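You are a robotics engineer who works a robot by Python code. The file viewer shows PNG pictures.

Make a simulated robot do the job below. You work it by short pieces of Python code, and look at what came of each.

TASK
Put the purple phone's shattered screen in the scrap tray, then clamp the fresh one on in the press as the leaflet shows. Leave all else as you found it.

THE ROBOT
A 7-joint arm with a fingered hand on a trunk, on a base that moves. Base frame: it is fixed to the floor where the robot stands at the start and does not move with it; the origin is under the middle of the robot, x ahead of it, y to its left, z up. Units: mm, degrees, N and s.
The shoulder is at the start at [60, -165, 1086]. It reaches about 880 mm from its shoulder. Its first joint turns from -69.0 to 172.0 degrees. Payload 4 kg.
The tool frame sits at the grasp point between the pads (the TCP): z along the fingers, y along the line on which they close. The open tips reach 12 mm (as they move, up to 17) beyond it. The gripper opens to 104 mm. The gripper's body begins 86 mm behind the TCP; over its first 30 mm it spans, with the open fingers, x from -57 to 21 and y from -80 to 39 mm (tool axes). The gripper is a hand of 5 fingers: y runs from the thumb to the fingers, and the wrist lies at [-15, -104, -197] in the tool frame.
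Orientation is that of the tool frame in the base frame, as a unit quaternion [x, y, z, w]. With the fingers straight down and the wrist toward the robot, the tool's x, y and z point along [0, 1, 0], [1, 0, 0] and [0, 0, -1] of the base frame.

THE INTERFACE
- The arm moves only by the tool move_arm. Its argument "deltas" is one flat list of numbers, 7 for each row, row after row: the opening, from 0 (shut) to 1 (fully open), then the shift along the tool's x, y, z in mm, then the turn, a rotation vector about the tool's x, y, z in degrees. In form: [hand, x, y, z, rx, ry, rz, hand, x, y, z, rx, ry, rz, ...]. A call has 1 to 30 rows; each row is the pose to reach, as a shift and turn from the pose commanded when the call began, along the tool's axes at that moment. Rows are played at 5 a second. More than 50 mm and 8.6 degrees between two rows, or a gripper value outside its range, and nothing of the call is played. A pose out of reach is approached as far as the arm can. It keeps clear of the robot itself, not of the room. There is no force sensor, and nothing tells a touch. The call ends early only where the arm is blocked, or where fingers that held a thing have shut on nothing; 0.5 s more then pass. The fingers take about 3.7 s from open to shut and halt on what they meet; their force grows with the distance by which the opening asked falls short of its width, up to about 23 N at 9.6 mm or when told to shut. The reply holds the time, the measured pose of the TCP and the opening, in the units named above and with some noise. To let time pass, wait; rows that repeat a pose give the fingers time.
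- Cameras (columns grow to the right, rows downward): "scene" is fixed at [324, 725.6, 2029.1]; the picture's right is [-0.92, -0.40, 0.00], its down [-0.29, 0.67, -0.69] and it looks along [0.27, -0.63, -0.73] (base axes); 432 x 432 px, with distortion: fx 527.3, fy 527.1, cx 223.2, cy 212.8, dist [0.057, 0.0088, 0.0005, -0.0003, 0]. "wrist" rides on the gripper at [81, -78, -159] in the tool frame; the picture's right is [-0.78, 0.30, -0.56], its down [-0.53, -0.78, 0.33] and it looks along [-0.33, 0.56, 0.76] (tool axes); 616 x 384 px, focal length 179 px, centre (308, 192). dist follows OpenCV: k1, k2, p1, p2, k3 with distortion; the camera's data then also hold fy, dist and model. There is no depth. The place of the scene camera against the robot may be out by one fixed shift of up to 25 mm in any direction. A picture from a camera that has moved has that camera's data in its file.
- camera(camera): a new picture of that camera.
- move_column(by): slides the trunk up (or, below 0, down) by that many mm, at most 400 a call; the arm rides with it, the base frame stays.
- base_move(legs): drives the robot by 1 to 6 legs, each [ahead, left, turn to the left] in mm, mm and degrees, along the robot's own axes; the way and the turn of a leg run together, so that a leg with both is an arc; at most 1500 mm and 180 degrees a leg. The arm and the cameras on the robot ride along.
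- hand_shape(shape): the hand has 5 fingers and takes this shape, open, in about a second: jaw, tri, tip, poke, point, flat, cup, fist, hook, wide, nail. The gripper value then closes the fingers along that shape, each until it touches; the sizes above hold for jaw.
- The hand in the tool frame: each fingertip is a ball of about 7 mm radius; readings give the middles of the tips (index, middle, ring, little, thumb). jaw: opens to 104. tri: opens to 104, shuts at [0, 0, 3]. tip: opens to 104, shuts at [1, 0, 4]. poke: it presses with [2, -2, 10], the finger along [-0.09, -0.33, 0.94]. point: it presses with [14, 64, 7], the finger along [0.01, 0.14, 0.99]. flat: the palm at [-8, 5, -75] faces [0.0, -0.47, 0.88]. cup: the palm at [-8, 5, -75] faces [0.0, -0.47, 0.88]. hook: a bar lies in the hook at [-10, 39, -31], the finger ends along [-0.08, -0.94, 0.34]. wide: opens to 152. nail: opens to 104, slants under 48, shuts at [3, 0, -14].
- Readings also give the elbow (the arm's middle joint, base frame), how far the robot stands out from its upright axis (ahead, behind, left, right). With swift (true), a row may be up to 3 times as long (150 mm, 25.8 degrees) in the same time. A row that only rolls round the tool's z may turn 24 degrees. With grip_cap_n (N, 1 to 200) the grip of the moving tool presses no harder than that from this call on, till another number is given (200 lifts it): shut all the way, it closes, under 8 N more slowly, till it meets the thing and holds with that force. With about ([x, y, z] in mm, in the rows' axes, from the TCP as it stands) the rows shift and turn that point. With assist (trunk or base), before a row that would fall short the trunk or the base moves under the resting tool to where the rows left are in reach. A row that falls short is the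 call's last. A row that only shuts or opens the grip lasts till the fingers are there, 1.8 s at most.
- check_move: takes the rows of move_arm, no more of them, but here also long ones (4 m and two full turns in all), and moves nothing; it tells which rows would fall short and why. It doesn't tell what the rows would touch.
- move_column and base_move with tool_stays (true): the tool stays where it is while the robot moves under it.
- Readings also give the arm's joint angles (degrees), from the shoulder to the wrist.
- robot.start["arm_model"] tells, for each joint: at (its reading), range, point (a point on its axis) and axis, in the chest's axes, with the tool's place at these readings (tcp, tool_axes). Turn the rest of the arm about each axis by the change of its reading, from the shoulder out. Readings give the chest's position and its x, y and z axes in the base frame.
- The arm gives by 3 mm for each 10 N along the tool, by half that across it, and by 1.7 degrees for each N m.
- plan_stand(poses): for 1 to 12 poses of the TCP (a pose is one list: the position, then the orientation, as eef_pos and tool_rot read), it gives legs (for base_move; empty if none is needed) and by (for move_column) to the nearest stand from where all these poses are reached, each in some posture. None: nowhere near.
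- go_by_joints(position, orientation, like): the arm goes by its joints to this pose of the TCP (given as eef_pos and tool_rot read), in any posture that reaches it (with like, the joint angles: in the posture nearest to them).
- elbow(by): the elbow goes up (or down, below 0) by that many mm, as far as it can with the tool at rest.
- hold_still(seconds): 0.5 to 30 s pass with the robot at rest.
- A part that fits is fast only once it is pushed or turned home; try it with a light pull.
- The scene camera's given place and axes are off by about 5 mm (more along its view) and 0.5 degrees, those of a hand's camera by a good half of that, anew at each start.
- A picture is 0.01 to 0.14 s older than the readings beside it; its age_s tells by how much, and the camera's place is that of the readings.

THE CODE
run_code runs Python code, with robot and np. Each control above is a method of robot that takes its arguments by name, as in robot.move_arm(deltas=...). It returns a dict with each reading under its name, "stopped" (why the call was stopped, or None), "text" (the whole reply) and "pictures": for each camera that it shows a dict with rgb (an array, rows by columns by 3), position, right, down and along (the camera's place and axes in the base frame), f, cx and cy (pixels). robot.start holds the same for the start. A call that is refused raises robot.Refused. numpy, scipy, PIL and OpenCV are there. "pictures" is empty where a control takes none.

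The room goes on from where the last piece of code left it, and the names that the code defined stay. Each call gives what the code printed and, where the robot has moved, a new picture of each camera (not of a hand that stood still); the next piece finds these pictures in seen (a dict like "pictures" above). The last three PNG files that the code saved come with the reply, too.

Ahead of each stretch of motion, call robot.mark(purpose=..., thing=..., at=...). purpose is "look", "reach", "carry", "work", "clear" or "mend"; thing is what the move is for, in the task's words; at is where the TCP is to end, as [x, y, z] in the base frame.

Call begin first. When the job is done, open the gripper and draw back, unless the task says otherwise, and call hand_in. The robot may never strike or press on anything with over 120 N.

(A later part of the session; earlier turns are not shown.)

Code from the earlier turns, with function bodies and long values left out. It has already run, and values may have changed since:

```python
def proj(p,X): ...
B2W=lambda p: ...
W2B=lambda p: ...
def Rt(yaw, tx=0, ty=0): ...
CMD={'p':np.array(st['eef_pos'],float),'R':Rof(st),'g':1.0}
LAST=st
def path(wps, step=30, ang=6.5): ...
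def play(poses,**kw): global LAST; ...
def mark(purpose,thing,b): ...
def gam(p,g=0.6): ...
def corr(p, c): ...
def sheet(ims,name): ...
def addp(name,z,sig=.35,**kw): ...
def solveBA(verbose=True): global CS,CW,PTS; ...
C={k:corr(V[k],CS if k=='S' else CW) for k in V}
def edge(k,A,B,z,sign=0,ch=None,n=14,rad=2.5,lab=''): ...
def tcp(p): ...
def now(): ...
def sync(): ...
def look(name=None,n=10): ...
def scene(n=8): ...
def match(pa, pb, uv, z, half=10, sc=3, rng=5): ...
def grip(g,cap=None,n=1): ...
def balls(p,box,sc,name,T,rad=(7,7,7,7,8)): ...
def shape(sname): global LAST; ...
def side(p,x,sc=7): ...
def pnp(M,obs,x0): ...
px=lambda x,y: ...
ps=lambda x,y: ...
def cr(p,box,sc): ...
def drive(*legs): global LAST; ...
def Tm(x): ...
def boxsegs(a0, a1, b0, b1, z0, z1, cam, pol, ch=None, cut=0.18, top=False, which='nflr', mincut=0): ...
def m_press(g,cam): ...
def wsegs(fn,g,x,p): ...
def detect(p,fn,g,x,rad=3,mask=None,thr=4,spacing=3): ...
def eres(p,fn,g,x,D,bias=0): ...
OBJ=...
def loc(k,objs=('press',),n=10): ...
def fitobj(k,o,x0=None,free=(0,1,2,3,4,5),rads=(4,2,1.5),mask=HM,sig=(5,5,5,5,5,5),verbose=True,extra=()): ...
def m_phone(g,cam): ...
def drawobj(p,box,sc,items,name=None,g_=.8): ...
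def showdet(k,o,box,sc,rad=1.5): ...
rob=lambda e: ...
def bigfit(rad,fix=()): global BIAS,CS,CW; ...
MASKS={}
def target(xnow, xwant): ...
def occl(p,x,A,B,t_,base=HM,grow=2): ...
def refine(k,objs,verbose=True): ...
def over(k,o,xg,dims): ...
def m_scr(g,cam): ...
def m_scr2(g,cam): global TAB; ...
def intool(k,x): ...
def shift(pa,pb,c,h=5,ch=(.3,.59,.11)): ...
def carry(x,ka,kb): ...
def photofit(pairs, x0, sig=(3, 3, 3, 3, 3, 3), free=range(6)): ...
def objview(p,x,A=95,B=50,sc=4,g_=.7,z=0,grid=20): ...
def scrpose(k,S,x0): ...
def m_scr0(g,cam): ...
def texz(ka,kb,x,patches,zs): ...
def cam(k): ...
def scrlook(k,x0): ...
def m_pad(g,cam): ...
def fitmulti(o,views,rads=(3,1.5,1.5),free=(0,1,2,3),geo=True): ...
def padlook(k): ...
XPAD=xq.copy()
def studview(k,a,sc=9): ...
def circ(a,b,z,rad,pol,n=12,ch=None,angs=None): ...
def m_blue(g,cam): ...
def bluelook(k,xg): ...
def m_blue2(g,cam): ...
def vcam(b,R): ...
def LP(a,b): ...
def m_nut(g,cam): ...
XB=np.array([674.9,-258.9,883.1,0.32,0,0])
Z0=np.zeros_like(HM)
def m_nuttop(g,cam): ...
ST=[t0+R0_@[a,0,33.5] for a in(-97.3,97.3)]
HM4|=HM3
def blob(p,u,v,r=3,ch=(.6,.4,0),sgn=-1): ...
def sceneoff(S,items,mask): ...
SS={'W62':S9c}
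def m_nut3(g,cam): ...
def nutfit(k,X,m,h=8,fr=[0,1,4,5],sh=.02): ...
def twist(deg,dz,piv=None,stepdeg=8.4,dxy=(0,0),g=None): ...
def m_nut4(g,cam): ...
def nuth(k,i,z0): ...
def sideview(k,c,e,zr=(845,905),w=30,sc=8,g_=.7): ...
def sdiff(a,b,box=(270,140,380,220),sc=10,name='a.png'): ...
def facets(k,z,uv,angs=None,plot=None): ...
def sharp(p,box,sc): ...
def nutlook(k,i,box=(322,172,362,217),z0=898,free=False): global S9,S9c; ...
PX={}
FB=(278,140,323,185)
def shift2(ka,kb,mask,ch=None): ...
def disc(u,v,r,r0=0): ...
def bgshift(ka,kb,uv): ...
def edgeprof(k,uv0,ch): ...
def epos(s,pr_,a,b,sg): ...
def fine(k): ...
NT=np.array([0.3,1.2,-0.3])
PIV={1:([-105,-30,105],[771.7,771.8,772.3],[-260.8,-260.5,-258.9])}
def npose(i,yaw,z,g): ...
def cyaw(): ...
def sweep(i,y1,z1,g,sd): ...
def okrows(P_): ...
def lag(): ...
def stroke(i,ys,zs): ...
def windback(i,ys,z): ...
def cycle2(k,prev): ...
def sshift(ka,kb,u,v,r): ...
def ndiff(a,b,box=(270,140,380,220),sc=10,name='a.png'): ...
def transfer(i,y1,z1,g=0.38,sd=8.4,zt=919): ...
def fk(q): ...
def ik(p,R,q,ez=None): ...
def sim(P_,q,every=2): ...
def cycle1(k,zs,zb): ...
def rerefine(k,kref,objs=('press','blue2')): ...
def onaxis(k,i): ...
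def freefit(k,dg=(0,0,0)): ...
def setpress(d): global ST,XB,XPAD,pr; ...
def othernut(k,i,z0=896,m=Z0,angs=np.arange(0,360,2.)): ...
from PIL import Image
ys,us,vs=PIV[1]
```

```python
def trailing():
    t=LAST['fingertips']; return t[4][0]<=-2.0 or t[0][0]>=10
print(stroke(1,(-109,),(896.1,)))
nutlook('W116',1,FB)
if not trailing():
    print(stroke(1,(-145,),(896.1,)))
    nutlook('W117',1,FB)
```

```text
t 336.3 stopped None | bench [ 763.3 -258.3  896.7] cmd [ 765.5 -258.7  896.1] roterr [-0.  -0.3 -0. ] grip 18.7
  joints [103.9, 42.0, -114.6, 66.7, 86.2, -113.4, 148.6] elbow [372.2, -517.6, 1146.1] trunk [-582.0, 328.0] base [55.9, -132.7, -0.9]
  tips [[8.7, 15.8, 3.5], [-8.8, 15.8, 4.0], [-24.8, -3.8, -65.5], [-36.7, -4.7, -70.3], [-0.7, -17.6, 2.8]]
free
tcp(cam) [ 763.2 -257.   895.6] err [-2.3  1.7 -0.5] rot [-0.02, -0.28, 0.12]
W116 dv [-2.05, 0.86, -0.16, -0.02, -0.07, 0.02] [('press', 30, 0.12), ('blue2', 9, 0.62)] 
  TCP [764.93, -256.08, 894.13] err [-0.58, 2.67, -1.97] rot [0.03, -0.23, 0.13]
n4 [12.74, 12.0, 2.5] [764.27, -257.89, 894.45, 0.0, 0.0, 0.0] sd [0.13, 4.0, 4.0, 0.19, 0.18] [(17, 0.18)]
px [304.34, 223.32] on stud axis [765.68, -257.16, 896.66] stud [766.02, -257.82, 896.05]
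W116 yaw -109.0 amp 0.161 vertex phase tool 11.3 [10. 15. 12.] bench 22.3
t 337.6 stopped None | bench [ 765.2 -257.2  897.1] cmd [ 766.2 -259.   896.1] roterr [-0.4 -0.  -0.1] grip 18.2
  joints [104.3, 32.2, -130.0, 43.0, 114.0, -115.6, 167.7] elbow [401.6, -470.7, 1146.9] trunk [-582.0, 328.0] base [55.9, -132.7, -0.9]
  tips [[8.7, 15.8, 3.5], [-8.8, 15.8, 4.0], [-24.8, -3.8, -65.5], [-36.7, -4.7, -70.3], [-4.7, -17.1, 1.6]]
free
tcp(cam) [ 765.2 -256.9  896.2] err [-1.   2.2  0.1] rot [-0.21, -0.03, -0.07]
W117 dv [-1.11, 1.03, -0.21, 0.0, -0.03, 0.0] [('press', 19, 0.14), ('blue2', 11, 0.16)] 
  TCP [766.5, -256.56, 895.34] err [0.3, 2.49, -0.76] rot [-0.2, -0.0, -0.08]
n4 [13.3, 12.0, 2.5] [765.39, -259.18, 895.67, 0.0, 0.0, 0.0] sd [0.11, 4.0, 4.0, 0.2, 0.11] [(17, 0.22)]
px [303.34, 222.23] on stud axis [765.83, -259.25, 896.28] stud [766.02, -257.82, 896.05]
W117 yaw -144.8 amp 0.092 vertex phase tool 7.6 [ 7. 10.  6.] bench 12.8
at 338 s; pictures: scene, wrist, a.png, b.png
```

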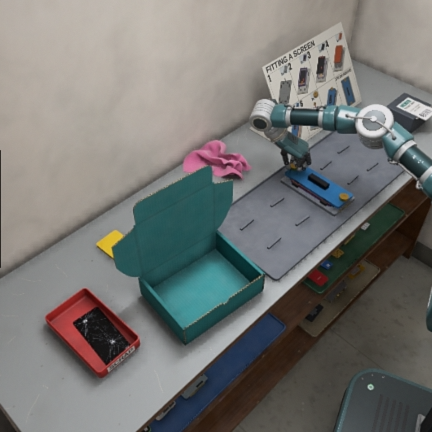

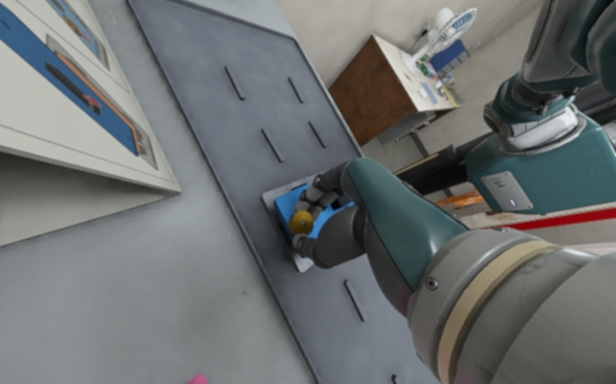

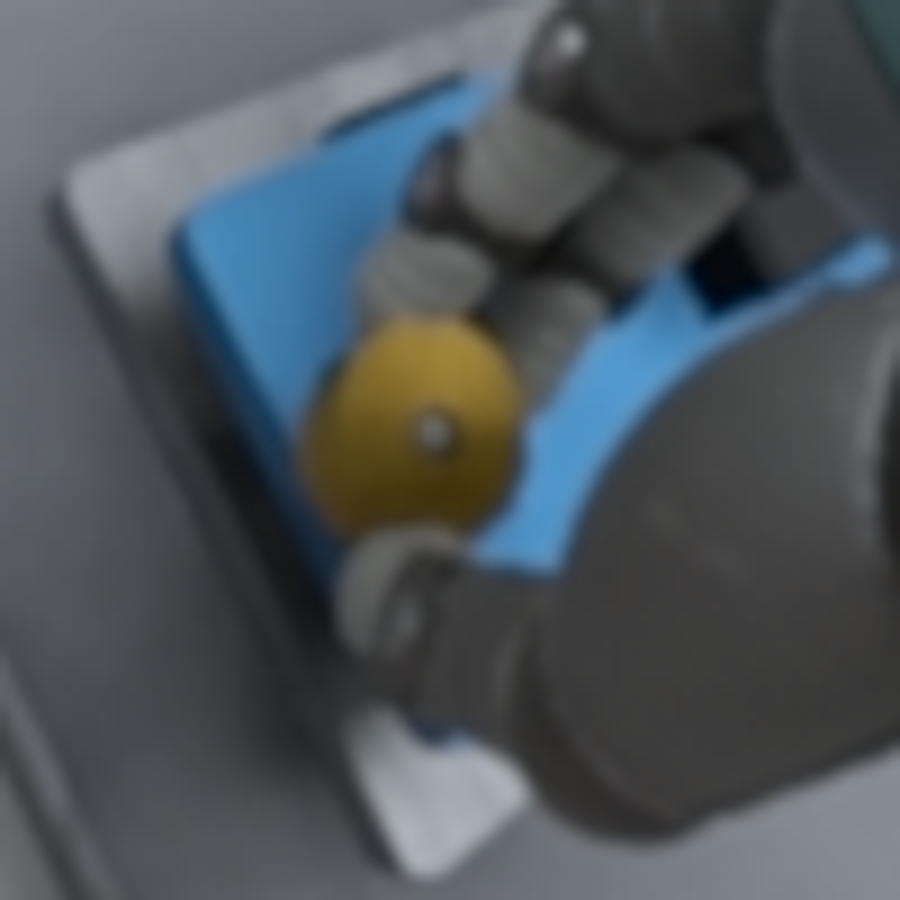

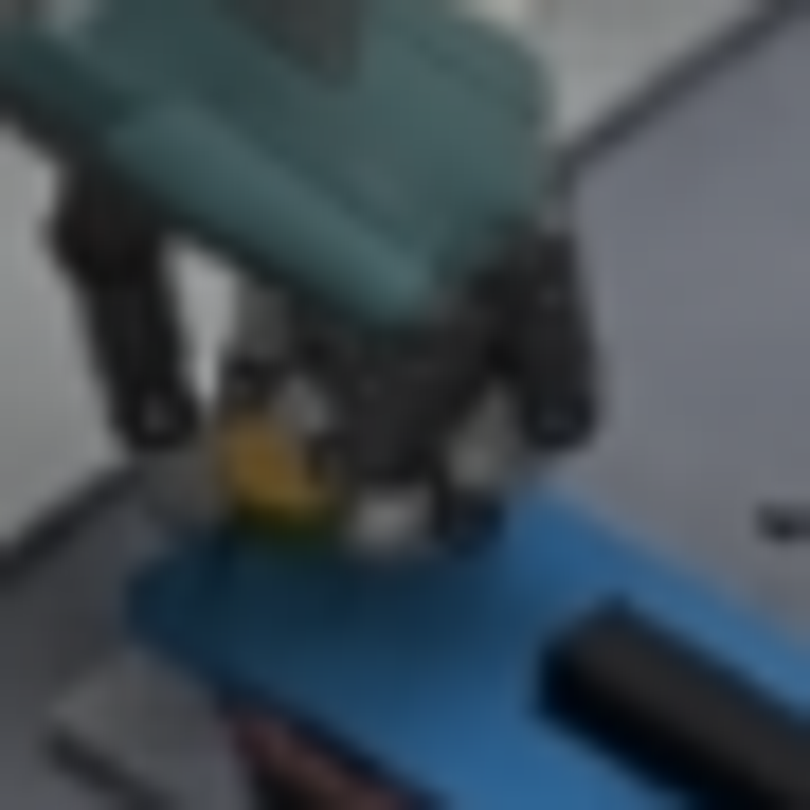

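```python
grip(0.38)
nutlook('W118',1,FB)
P_=sweep(1,-40,896.4,0.38,12)
if okrows(P_):
    play(P_)
nutlook('W119',1,FB)
sheet([sharp(C[k],(280,198,328,246),10) for k in ('W112','W118','W119')],'c.png')
```

```text
t 339.1 stopped None | bench [ 767.4 -260.1  896.4] cmd [ 766.2 -259.   896.1] roterr [-0.1  0.1 -0.1] grip 39.1
  joints [104.4, 32.2, -129.9, 42.8, 113.8, -115.6, 167.6] elbow [398.7, -469.3, 1147.6] trunk [-582.0, 328.0] base [56.0, -132.8, -0.9]
  tips [[7.3, 27.3, 3.9], [-8.8, 27.1, 3.9], [-25.3, -7.6, -57.5], [-35.4, -7.7, -62.4], [-1.0, -27.5, 3.0]]
tcp(cam) [ 766.5 -258.1  896.7] err [0.2 0.9 0.6] rot [-0.09, 0.12, 0.02]
W118 dv [-1.64, 0.8, -0.23, 0.0, -0.05, -0.0] [('press', 19, 0.15), ('blue2', 8, 0.21)] 
  TCP [768.09, -258.26, 895.64] err [1.88, 0.79, -0.46] rot [-0.06, 0.16, -0.01]
n4 [13.46, 12.0, 2.5] [766.51, -259.05, 895.96, 0.0, 0.0, 0.0] sd [0.12, 4.0, 4.0, 0.19, 0.12] [(16, 0.08)]
px [304.46, 223.56] on stud axis [765.85, -258.96, 895.03] stud [766.02, -257.82, 896.05]
W118 yaw -144.8 amp 0.049 vertex phase tool 9.1 [16.  6. 18.] bench 14.2
t 341.4 stopped None | bench [ 764.  -259.8  898.1] cmd [ 764.4 -259.1  896.4] roterr [-0.3 -0.1 -0.4] grip 39.2
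  joints [116.5, 60.4, -123.6, 100.2, 62.3, -83.5, 101.8] elbow [275.2, -588.7, 1155.4] trunk [-582.0, 328.0] base [55.9, -132.8, -0.9]
  tips [[7.3, 27.3, 3.9], [-8.8, 27.1, 3.9], [-25.4, -7.8, -54.4], [-37.1, -8.1, -61.7], [-0.5, -27.9, 3.0]]
tcp(cam) [ 763.6 -257.7  896.8] err [-0.8  1.4  0.4] rot [-0.24, -0.12, -0.25]
W119 dv [-1.31, -0.68, -0.25, 0.0, 0.16, 0.09] [('press', 20, 0.25), ('blue2', 77, 0.15)] 
  TCP [764.41, -256.92, 896.77] err [0.03, 2.17, 0.37] rot [-0.36, -0.2, -0.13]
n4 [13.54, 12.0, 2.5] [765.61, -257.07, 897.1, 0.0, 0.0, 0.0] sd [0.09, 4.0, 4.0, 0.13, 0.11] [(18, 0.13)]
px [303.58, 223.75] on stud axis [765.71, -257.85, 896.0] stud [766.02, -257.82, 896.05]
W119 yaw -39.7 amp 0.107 vertex phase tool 25.6 [26. 27. 24.] bench 15.9
at 341 s; pictures: scene, wrist, a.png, b.png, c.png
```

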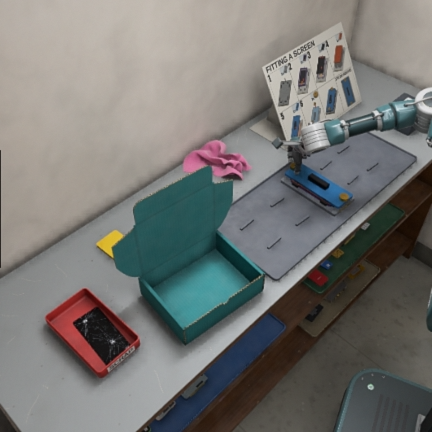

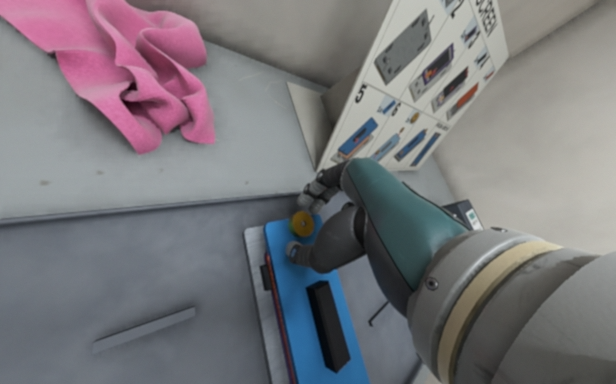

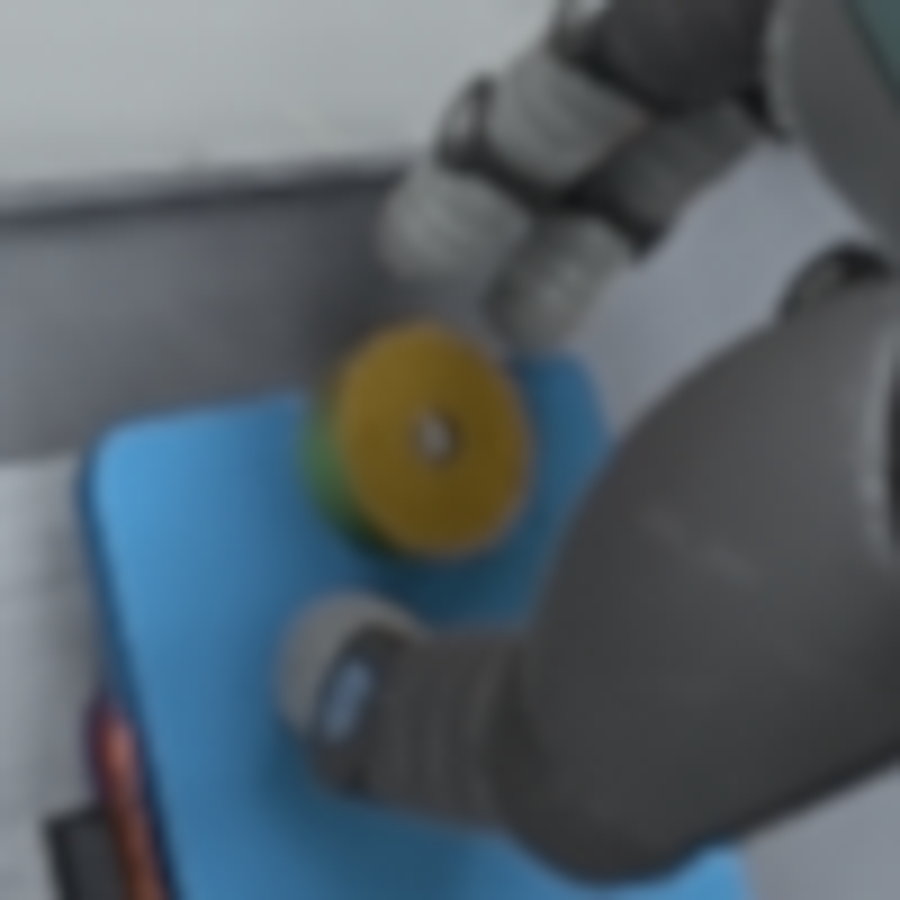

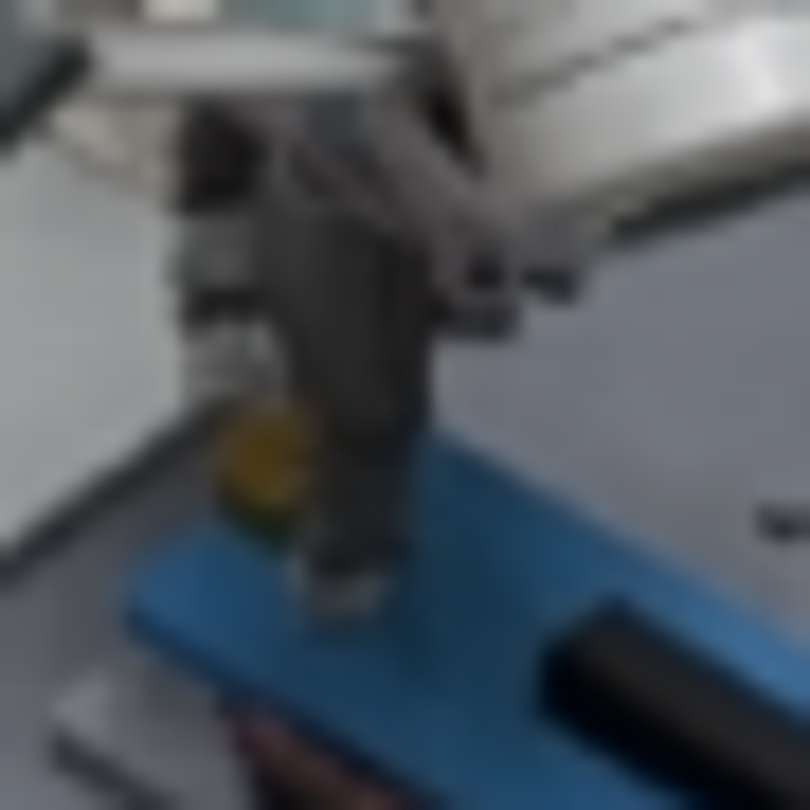

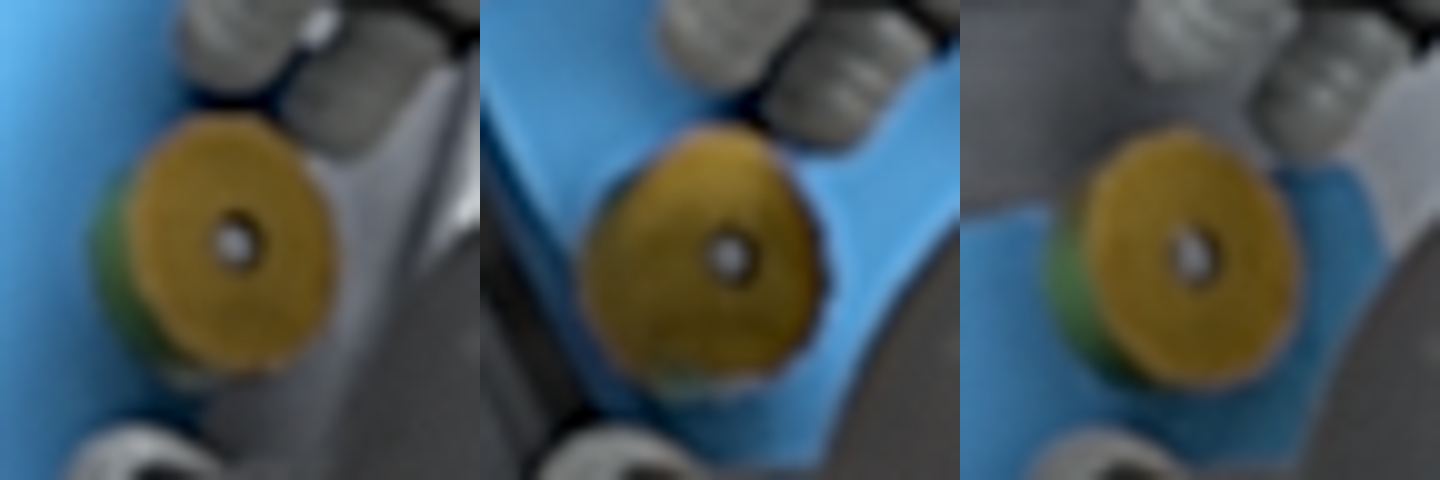

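```python
grip(0.0,cap=22)
nutlook('W120',1,FB)
print(stroke(1,(-80,),(896.2,)))
nutlook('W121',1,FB)
sheet([sharp(C[k],(275,190,335,255),8) for k in ('W119','W120','W121')],'c.png')
```

```text
t 342.9 stopped None | bench [ 763.6 -260.   897.7] cmd [ 764.4 -259.1  896.4] roterr [-0.4 -0.1 -0. ] grip 17.5
  joints [116.5, 60.4, -123.7, 100.2, 62.3, -83.6, 102.0] elbow [275.2, -588.7, 1155.4] trunk [-582.0, 328.0] base [55.9, -132.8, -0.9]
  tips [[9.8, 15.6, 5.2], [-9.3, 15.1, 3.1], [-25.2, -8.7, -60.1], [-36.3, -7.8, -66.2], [-1.0, -17.8, 3.2]]
tcp(cam) [ 762.2 -259.8  897.1] err [-2.2 -0.7  0.7] rot [-0.35, -0.22, 0.01]
W120 dv [-3.24, -1.19, -0.46, 0.02, 0.07, 0.12] [('press', 20, 0.17), ('blue2', 77, 0.11)] 
  TCP [764.14, -257.21, 896.15] err [-0.24, 1.88, -0.25] rot [-0.45, -0.21, 0.11]
n4 [13.44, 12.0, 2.5] [765.28, -257.29, 896.48, 0.0, 0.0, 0.0] sd [0.1, 4.0, 4.0, 0.15, 0.12] [(18, 0.17)]
px [303.55, 223.82] on stud axis [765.36, -257.9, 895.66] stud [766.02, -257.82, 896.05]
W120 yaw -40.0 amp 0.014 vertex phase tool 21.8 [ 5. 18. 21.] bench 11.8
t 344.2 stopped None | bench [ 765.4 -258.5  896.4] cmd [ 764.9 -258.7  896.2] roterr [-0.2 -0.  -0.3] grip 15.5
  joints [110.7, 48.3, -120.6, 83.8, 76.2, -102.2, 130.9] elbow [336.5, -544.6, 1159.3] trunk [-582.0, 328.0] base [56.1, -132.8, -0.8]
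  tips [[10.3, 12.7, 3.5], [-8.4, 17.2, 3.5], [-25.5, -5.2, -64.7], [-37.3, -5.1, -71.3], [-7.3, -17.2, 1.7]]
free
tcp(cam) [ 764.5 -257.6  898.3] err [-0.4  1.1  2.1] rot [-0.27, -0.01, -0.2]
W121 dv [-3.04, 1.06, 0.44, 0.05, -0.03, 0.05] [('press', 32, 0.18), ('blue2', 45, 0.16)] 
  TCP [766.1, -255.97, 895.86] err [1.17, 2.74, -0.34] rot [-0.31, 0.05, -0.2]
n4 [13.48, 12.0, 2.5] [764.74, -257.41, 896.19, 0.0, 0.0, 0.0] sd [0.1, 4.0, 4.0, 0.12, 0.17] [(18, 0.11)]
px [305.28, 224.63] on stud axis [764.93, -257.1, 896.7] stud [766.02, -257.82, 896.05]
W121 yaw -79.6 amp 0.016 vertex phase tool 6.0 [14. 28.  3.] bench 16.4
at 344 s; pictures: scene, wrist, a.png, b.png, c.png
```

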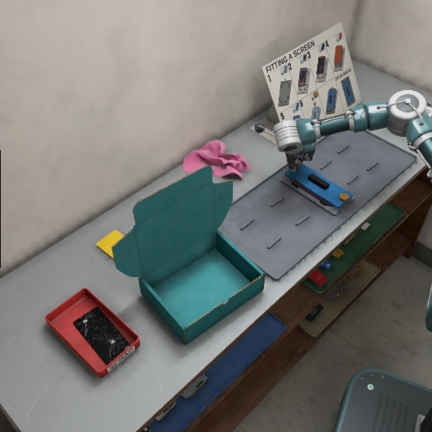

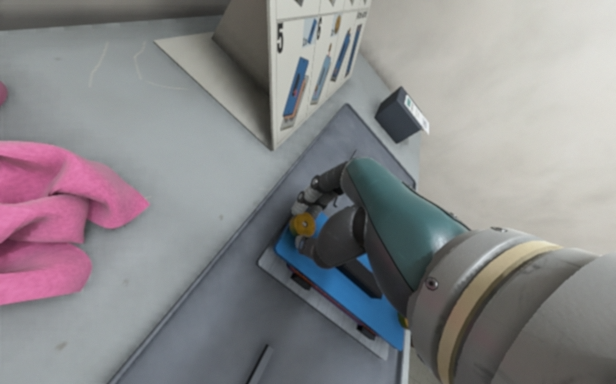

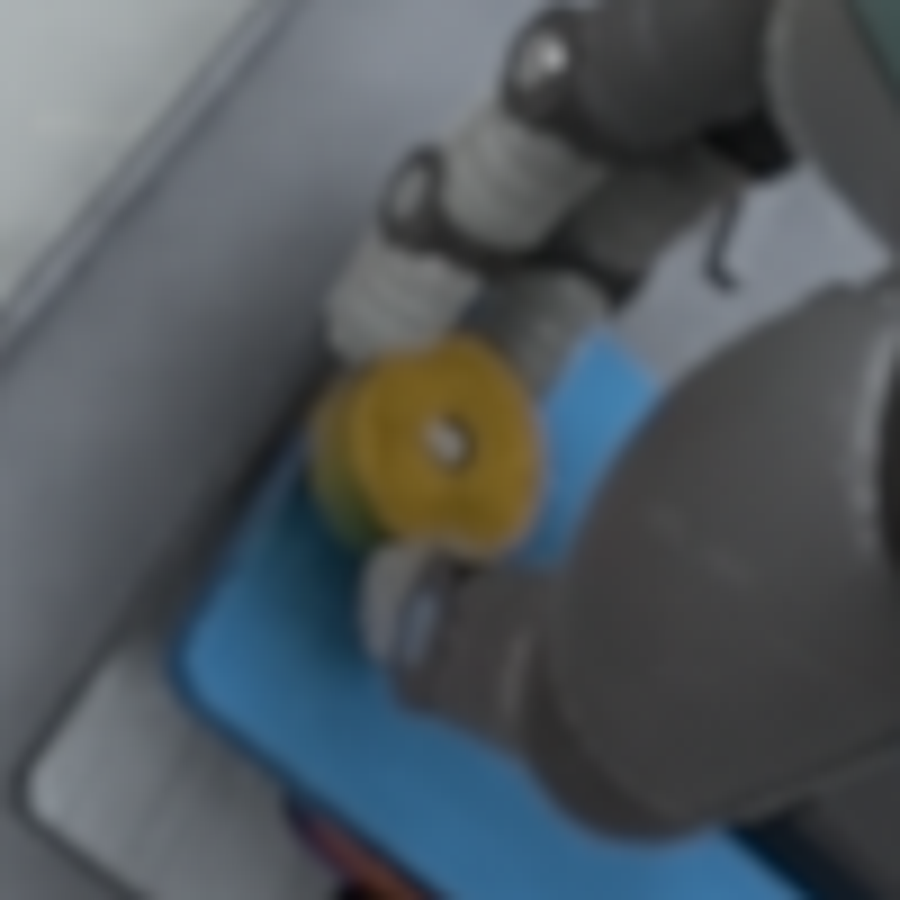

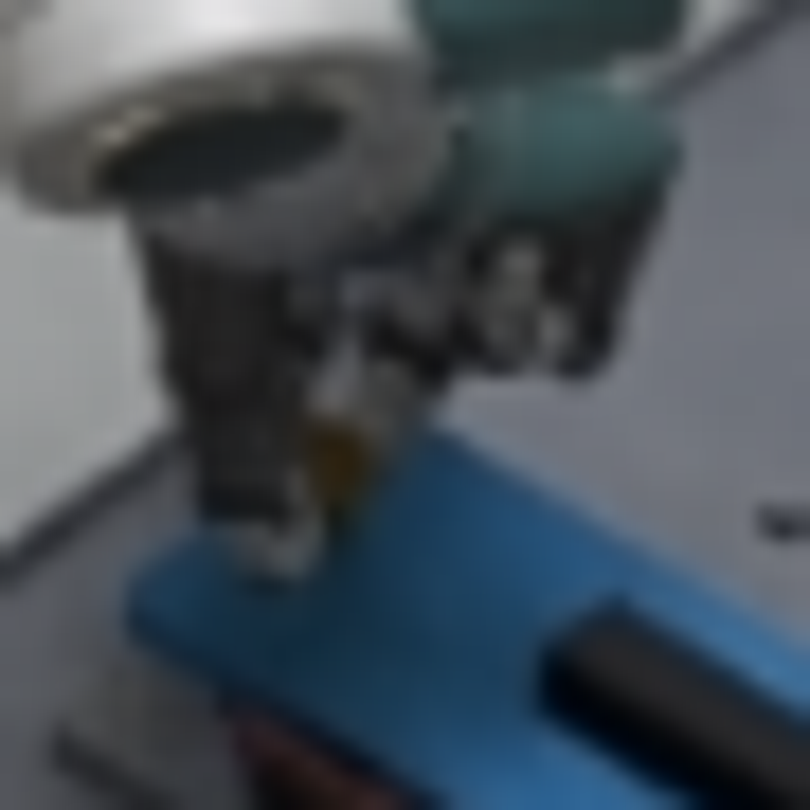

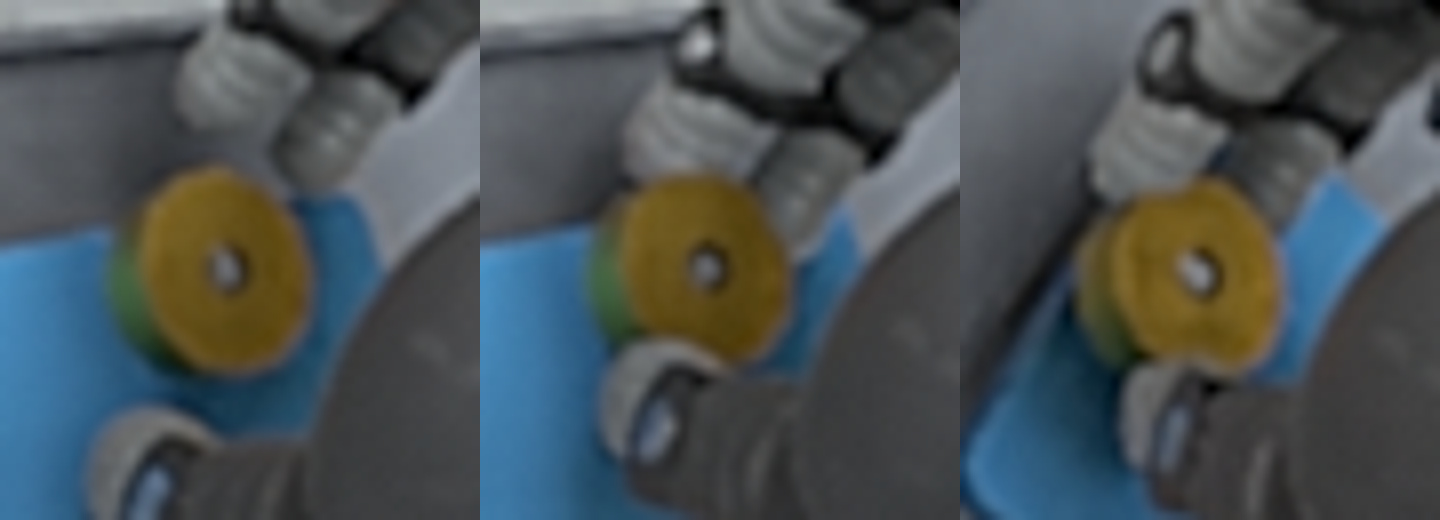

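```python
mark('clear','second nut',(640,-258,1030))
grip(0.42)
nutlook('W122',1,FB)
sheet([sharp(C[k],(275,190,335,255),8) for k in ('W119','W121','W122')],'c.png')
```

```text
t 345.9 stopped None | bench [ 764.3 -260.1  897.2] cmd [ 764.9 -258.7  896.2] roterr [-0.2 -0.1 -0. ] grip 44.6
  joints [110.6, 48.2, -120.6, 83.6, 76.4, -102.3, 130.9] elbow [342.0, -543.7, 1163.0] trunk [-582.0, 328.0] base [55.9, -132.7, -0.9]
  tips [[8.5, 29.4, 2.7], [-7.2, 28.8, 4.1], [-25.1, -7.1, -57.1], [-36.2, -8.7, -61.2], [-0.4, -30.5, 3.3]]
tcp(cam) [ 762.8 -258.5  898.2] err [-2.1  0.2  2. ] rot [-0.19, -0.26, 0.05]
W122 dv [-3.17, 1.03, 0.2, -0.0, 0.01, 0.06] [('press', 32, 0.21), ('blue2', 49, 0.17)] 
  TCP [764.38, -256.63, 895.93] err [-0.56, 2.09, -0.27] rot [-0.21, -0.24, 0.09]
n4 [13.64, 12.0, 2.5] [765.02, -257.64, 896.26, 0.0, 0.0, 0.0] sd [0.09, 4.0, 4.0, 0.11, 0.14] [(19, 0.1)]
px [303.76, 223.77] on stud axis [765.24, -257.3, 896.83] stud [766.02, -257.82, 896.05]
W122 yaw -79.9 amp 0.054 vertex phase tool 6.0 [10.  6. 27.] bench 16.0
at 346 s; pictures: scene, wrist, a.png, b.png, c.png
```

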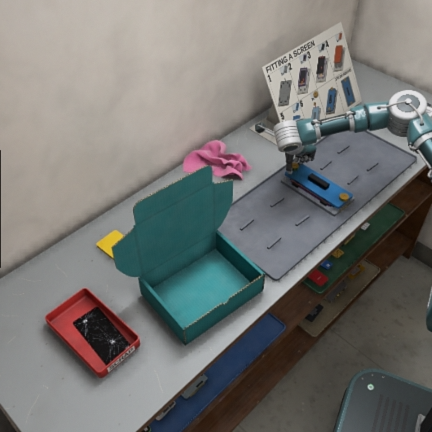

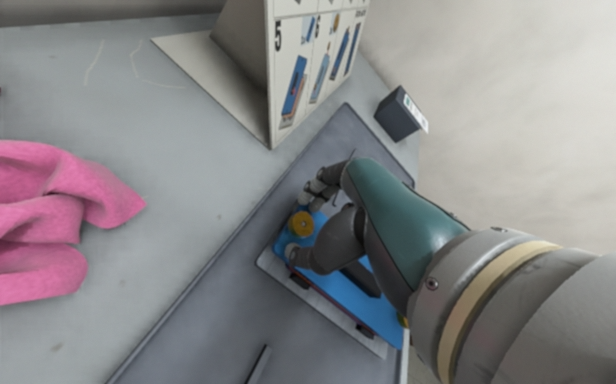

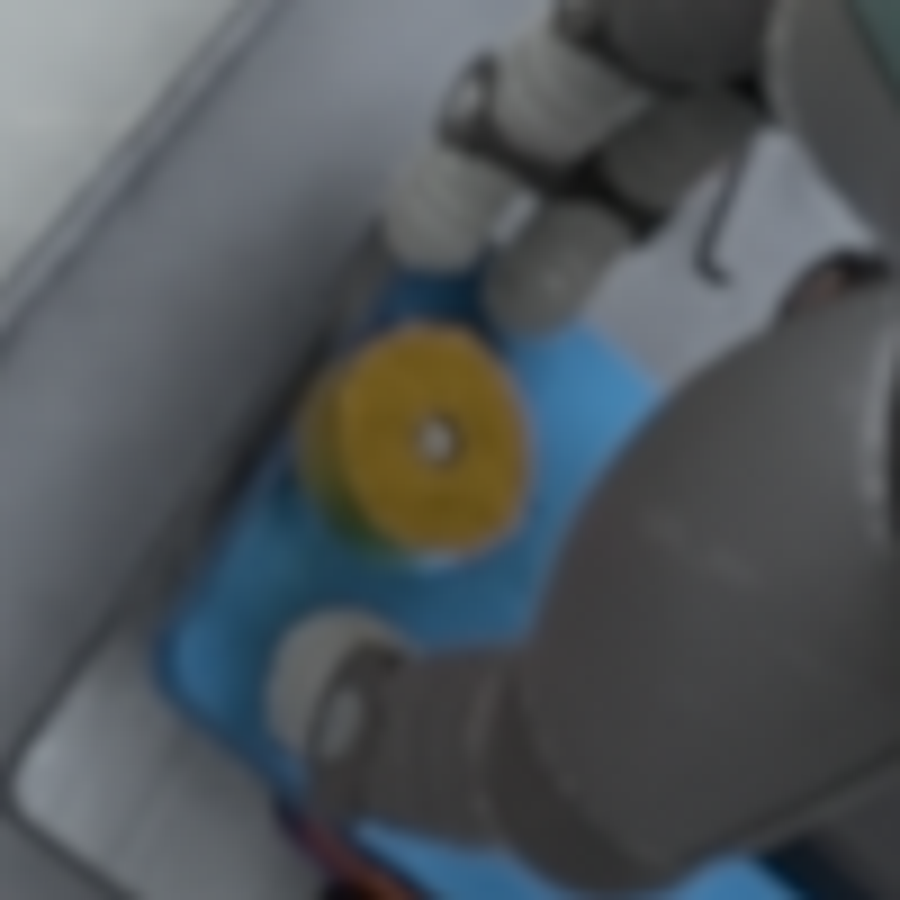

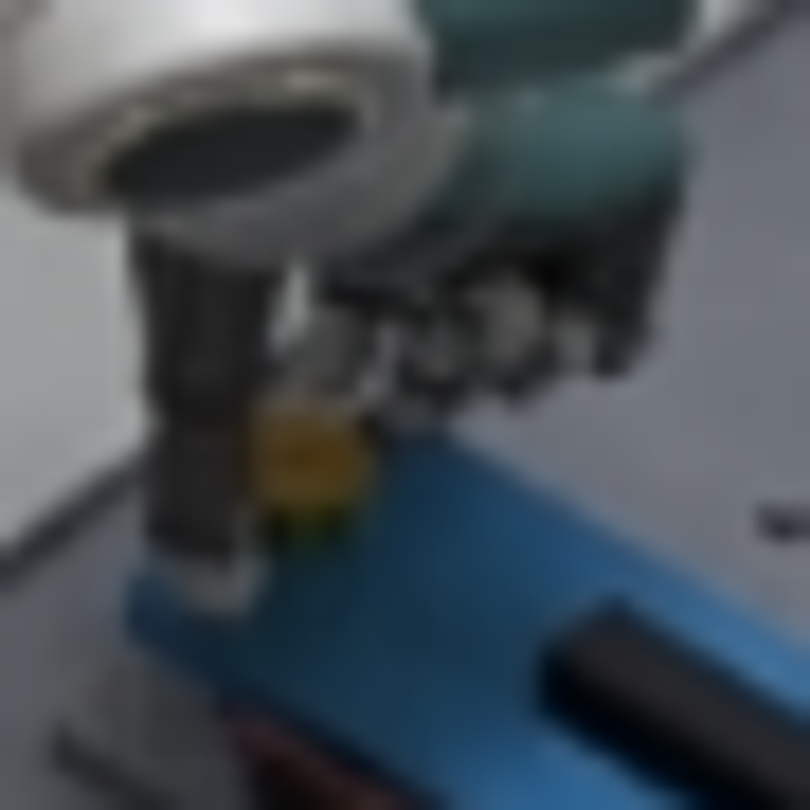

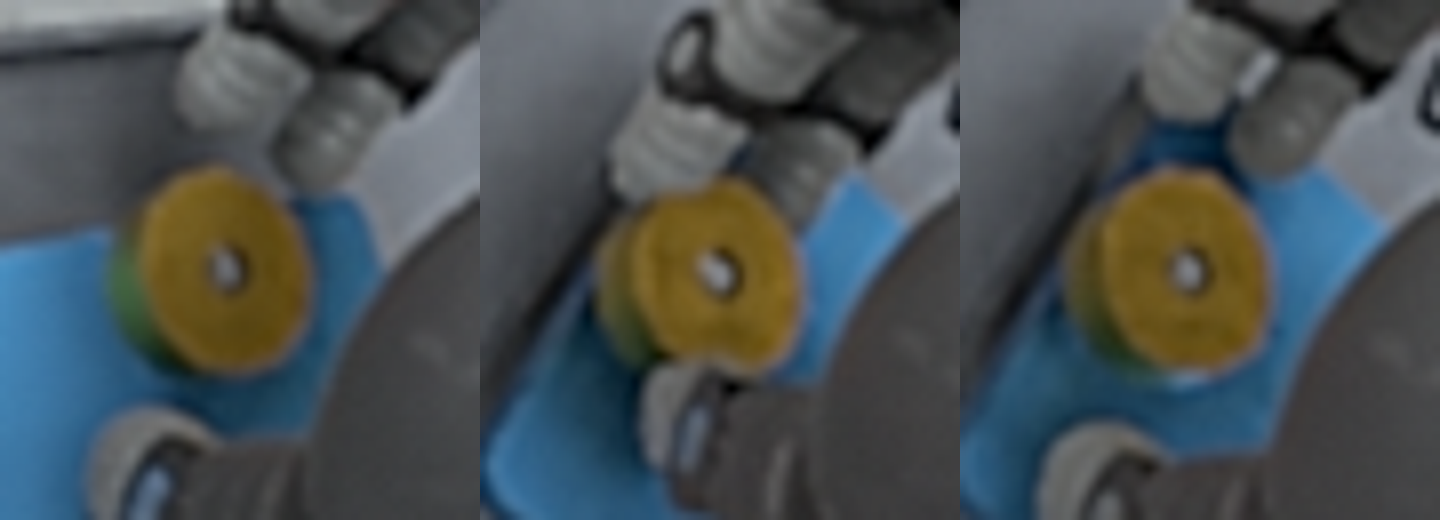

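```python
p0=W2B(CMD['p'])
wps=[(B2W([p0[0],p0[1],935]),None,0.48,14),(B2W([720,-280,1000]),Rt(-65,-1,.5),0.6,30),(B2W([590,-345,1040]),Rt(-35,-1,.5),0.8,30)]
P_=path(wps,30,6.5)
print(len(P_))
if okrows(P_):
    mark('clear','second nut',(590,-345,1040))
    play(P_)
    look('W123'); S9=scene(24); SS['W123']=S9
    Image.fromarray(C['W123']['rgb']).resize((1540,960),Image.LANCZOS).save('a.png')
    cr(S9,(0,0,432,432),3).save('b.png')
    cr(S9,(270,150,370,230),10).save('c.png')
```

```text
12
t 348.8 stopped None | bench [ 590.6 -347.1 1041.7] cmd [ 590. -345. 1040.] roterr [-0.3  0.1  0.1] grip 84.7
  joints [143.6, 89.7, -111.2, 129.5, 69.7, -114.6, 82.2] elbow [127.4, -639.9, 1098.3] trunk [-582.0, 328.0] base [55.9, -132.8, -0.9]
  tips [[9.4, 48.7, 4.1], [-9.0, 49.5, 3.9], [-24.8, -6.8, -55.7], [-36.2, -8.7, -61.2], [0.3, -50.2, 2.8]]
tcp(cam) [ 588.7 -346.  1041.1] err [-1.3 -1.   1.1] rot [-0.25, 0.18, 0.16]
at 349 s; pictures: scene, wrist, a.png, b.png, c.png
```

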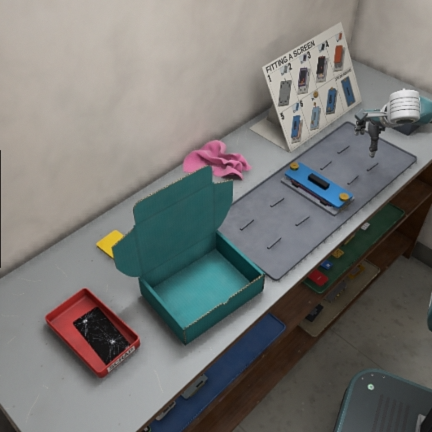

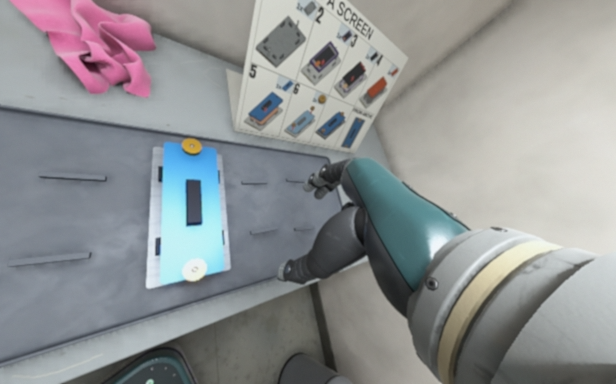

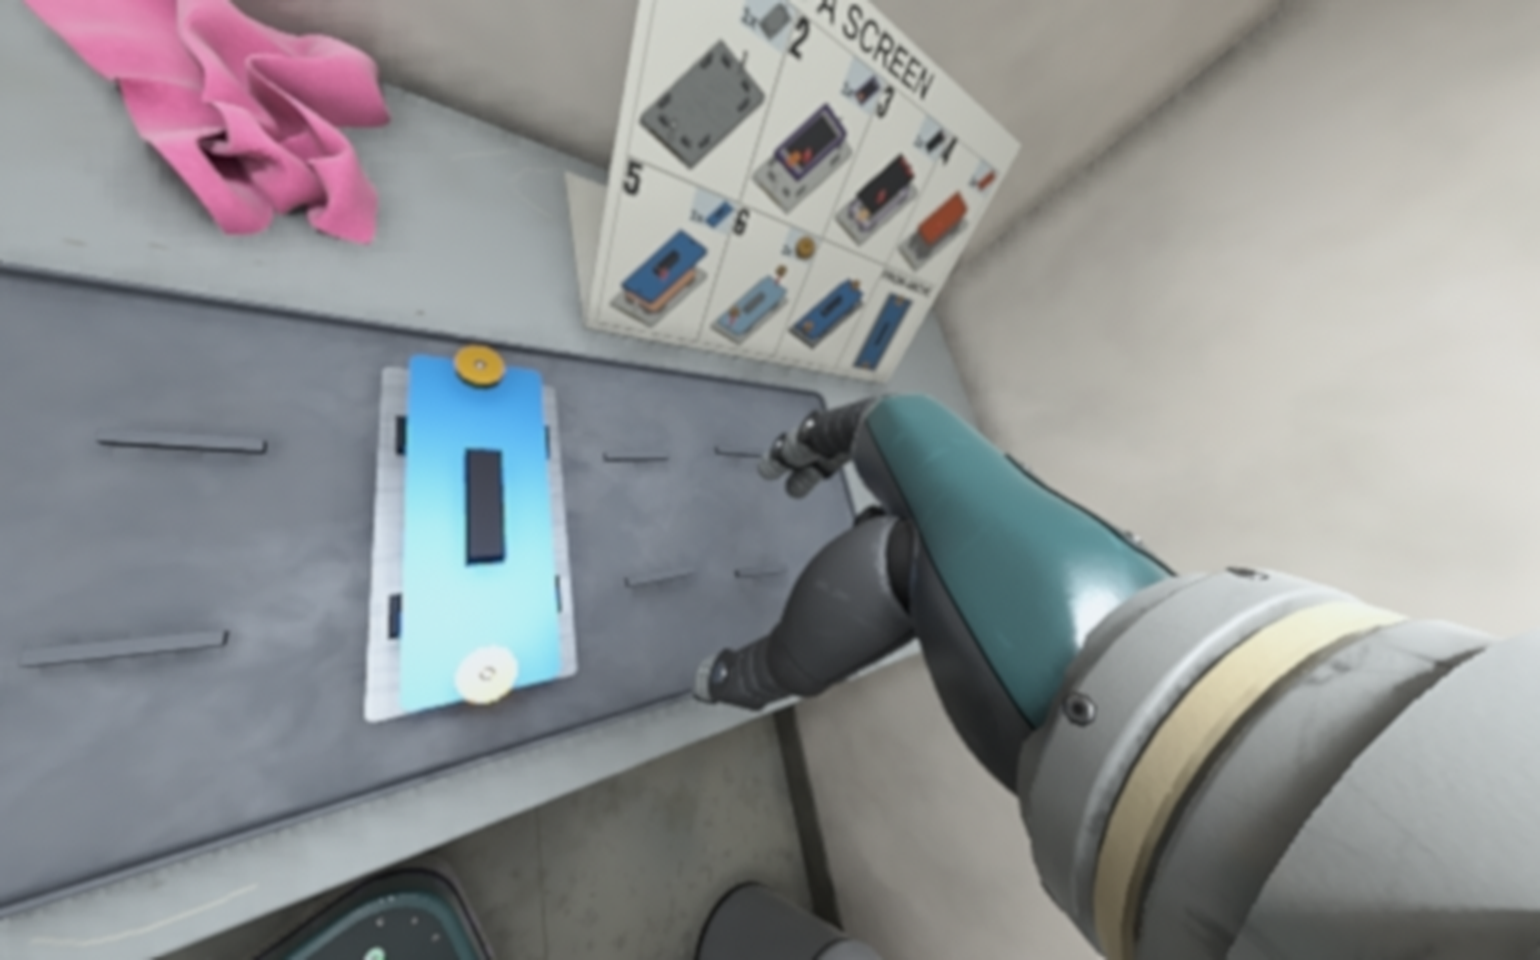

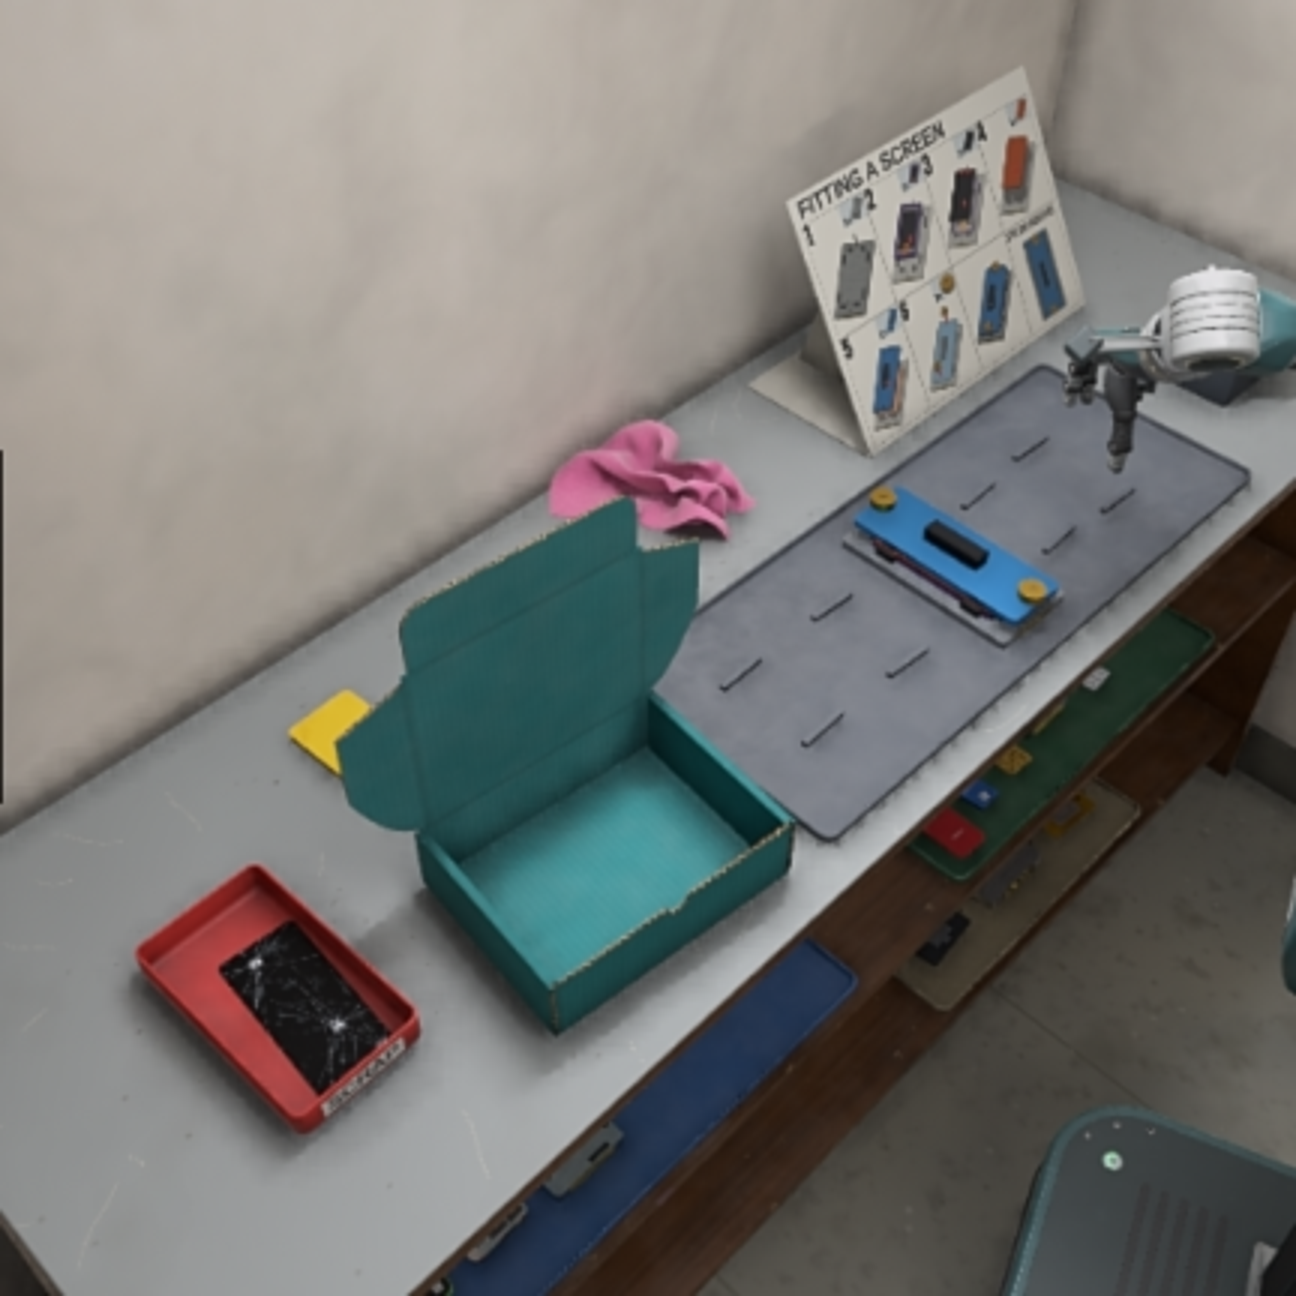

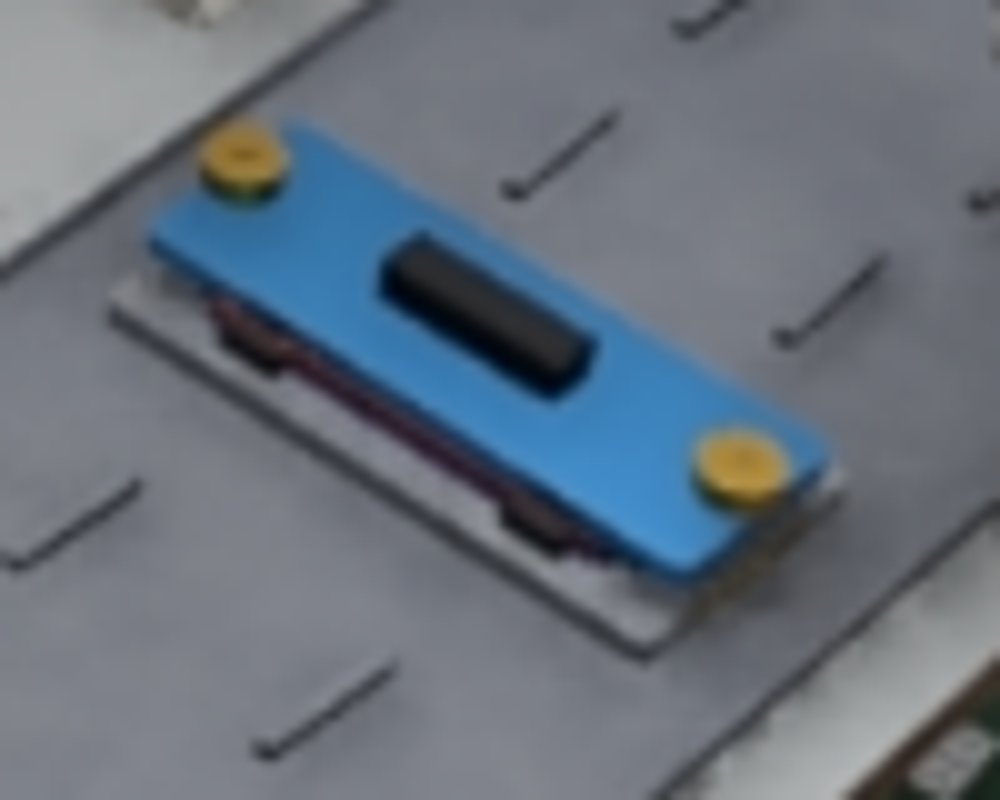

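```python
s0=robot.start['pictures']['scene']; s1=robot.camera(camera='scene')['pictures']['scene']
sheet([cr(s0,(0,0,432,432),2),cr(s1,(0,0,432,432),2)],'a.png')
d=np.abs(s0['rgb'].astype(float)-s1['rgb'].astype(float)); Image.fromarray(np.clip(d*3,0,255).astype('uint8')).resize((864,864),Image.BICUBIC).save('b.png')
k='W123'
MASKS[k,'blue2']=HM4; MASKS[k,'press']=occl(C[k],XB,107.3,38.2,8,base=HM4,grow=2)|occl(C[k],XPAD,81.5,37.8,6,base=HM4,grow=2)
refine(k,['press','blue2'])
S9c={**S9,'cx':S9['cx']+.36,'cy':S9['cy']-.09}
for i in (0,1):
    print(i,'wrist',proj(C[k],B2W(ST[i]))[0],'scene',proj(S9c,B2W(ST[i]))[0])
    OBJ['n4'][2]=np.r_[ST[i][:2],896,0,0,0]
    try: g,x=fitmulti('n4',[(C[k],Z0),(S9c,np.zeros((432,432),bool))],free=(0,1,2))
    except Exception as e: print(e)
sheet([sharp(C[k],(172,128,212,168),14),sharp(C[k],(174,250,214,290),14)],'c.png')
```

```text
W123 dv [-1.99, -1.66, -1.75, 0.24, 0.13, -0.03] [('press', 57, 0.27), ('blue2', 97, 0.26)] 
  TCP [590.89, -343.82, 1042.29] err [0.89, 1.18, 2.29] rot [-0.49, 0.14, 0.05]
0 wrist [195.5 269.5] scene [344.3 196. ]
n4 [14.09, 12.0, 2.5] [572.29, -256.11, 893.1, 0.0, 0.0, 0.0] sd [0.08, 4.0, 4.0, 0.15, 0.11, 0.38] [(19, 0.07), (24, 0.25)]
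1 wrist [192.4 146.3] scene [294.7 165.6]
n4 [14.18, 12.0, 2.5] [767.22, -257.58, 893.56, 0.0, 0.0, 0.0] sd [0.11, 4.0, 4.0, 0.35, 0.17, 0.47] [(24, 0.4), (24, 0.21)]
at 349 s; pictures: a.png, b.png, c.png
```

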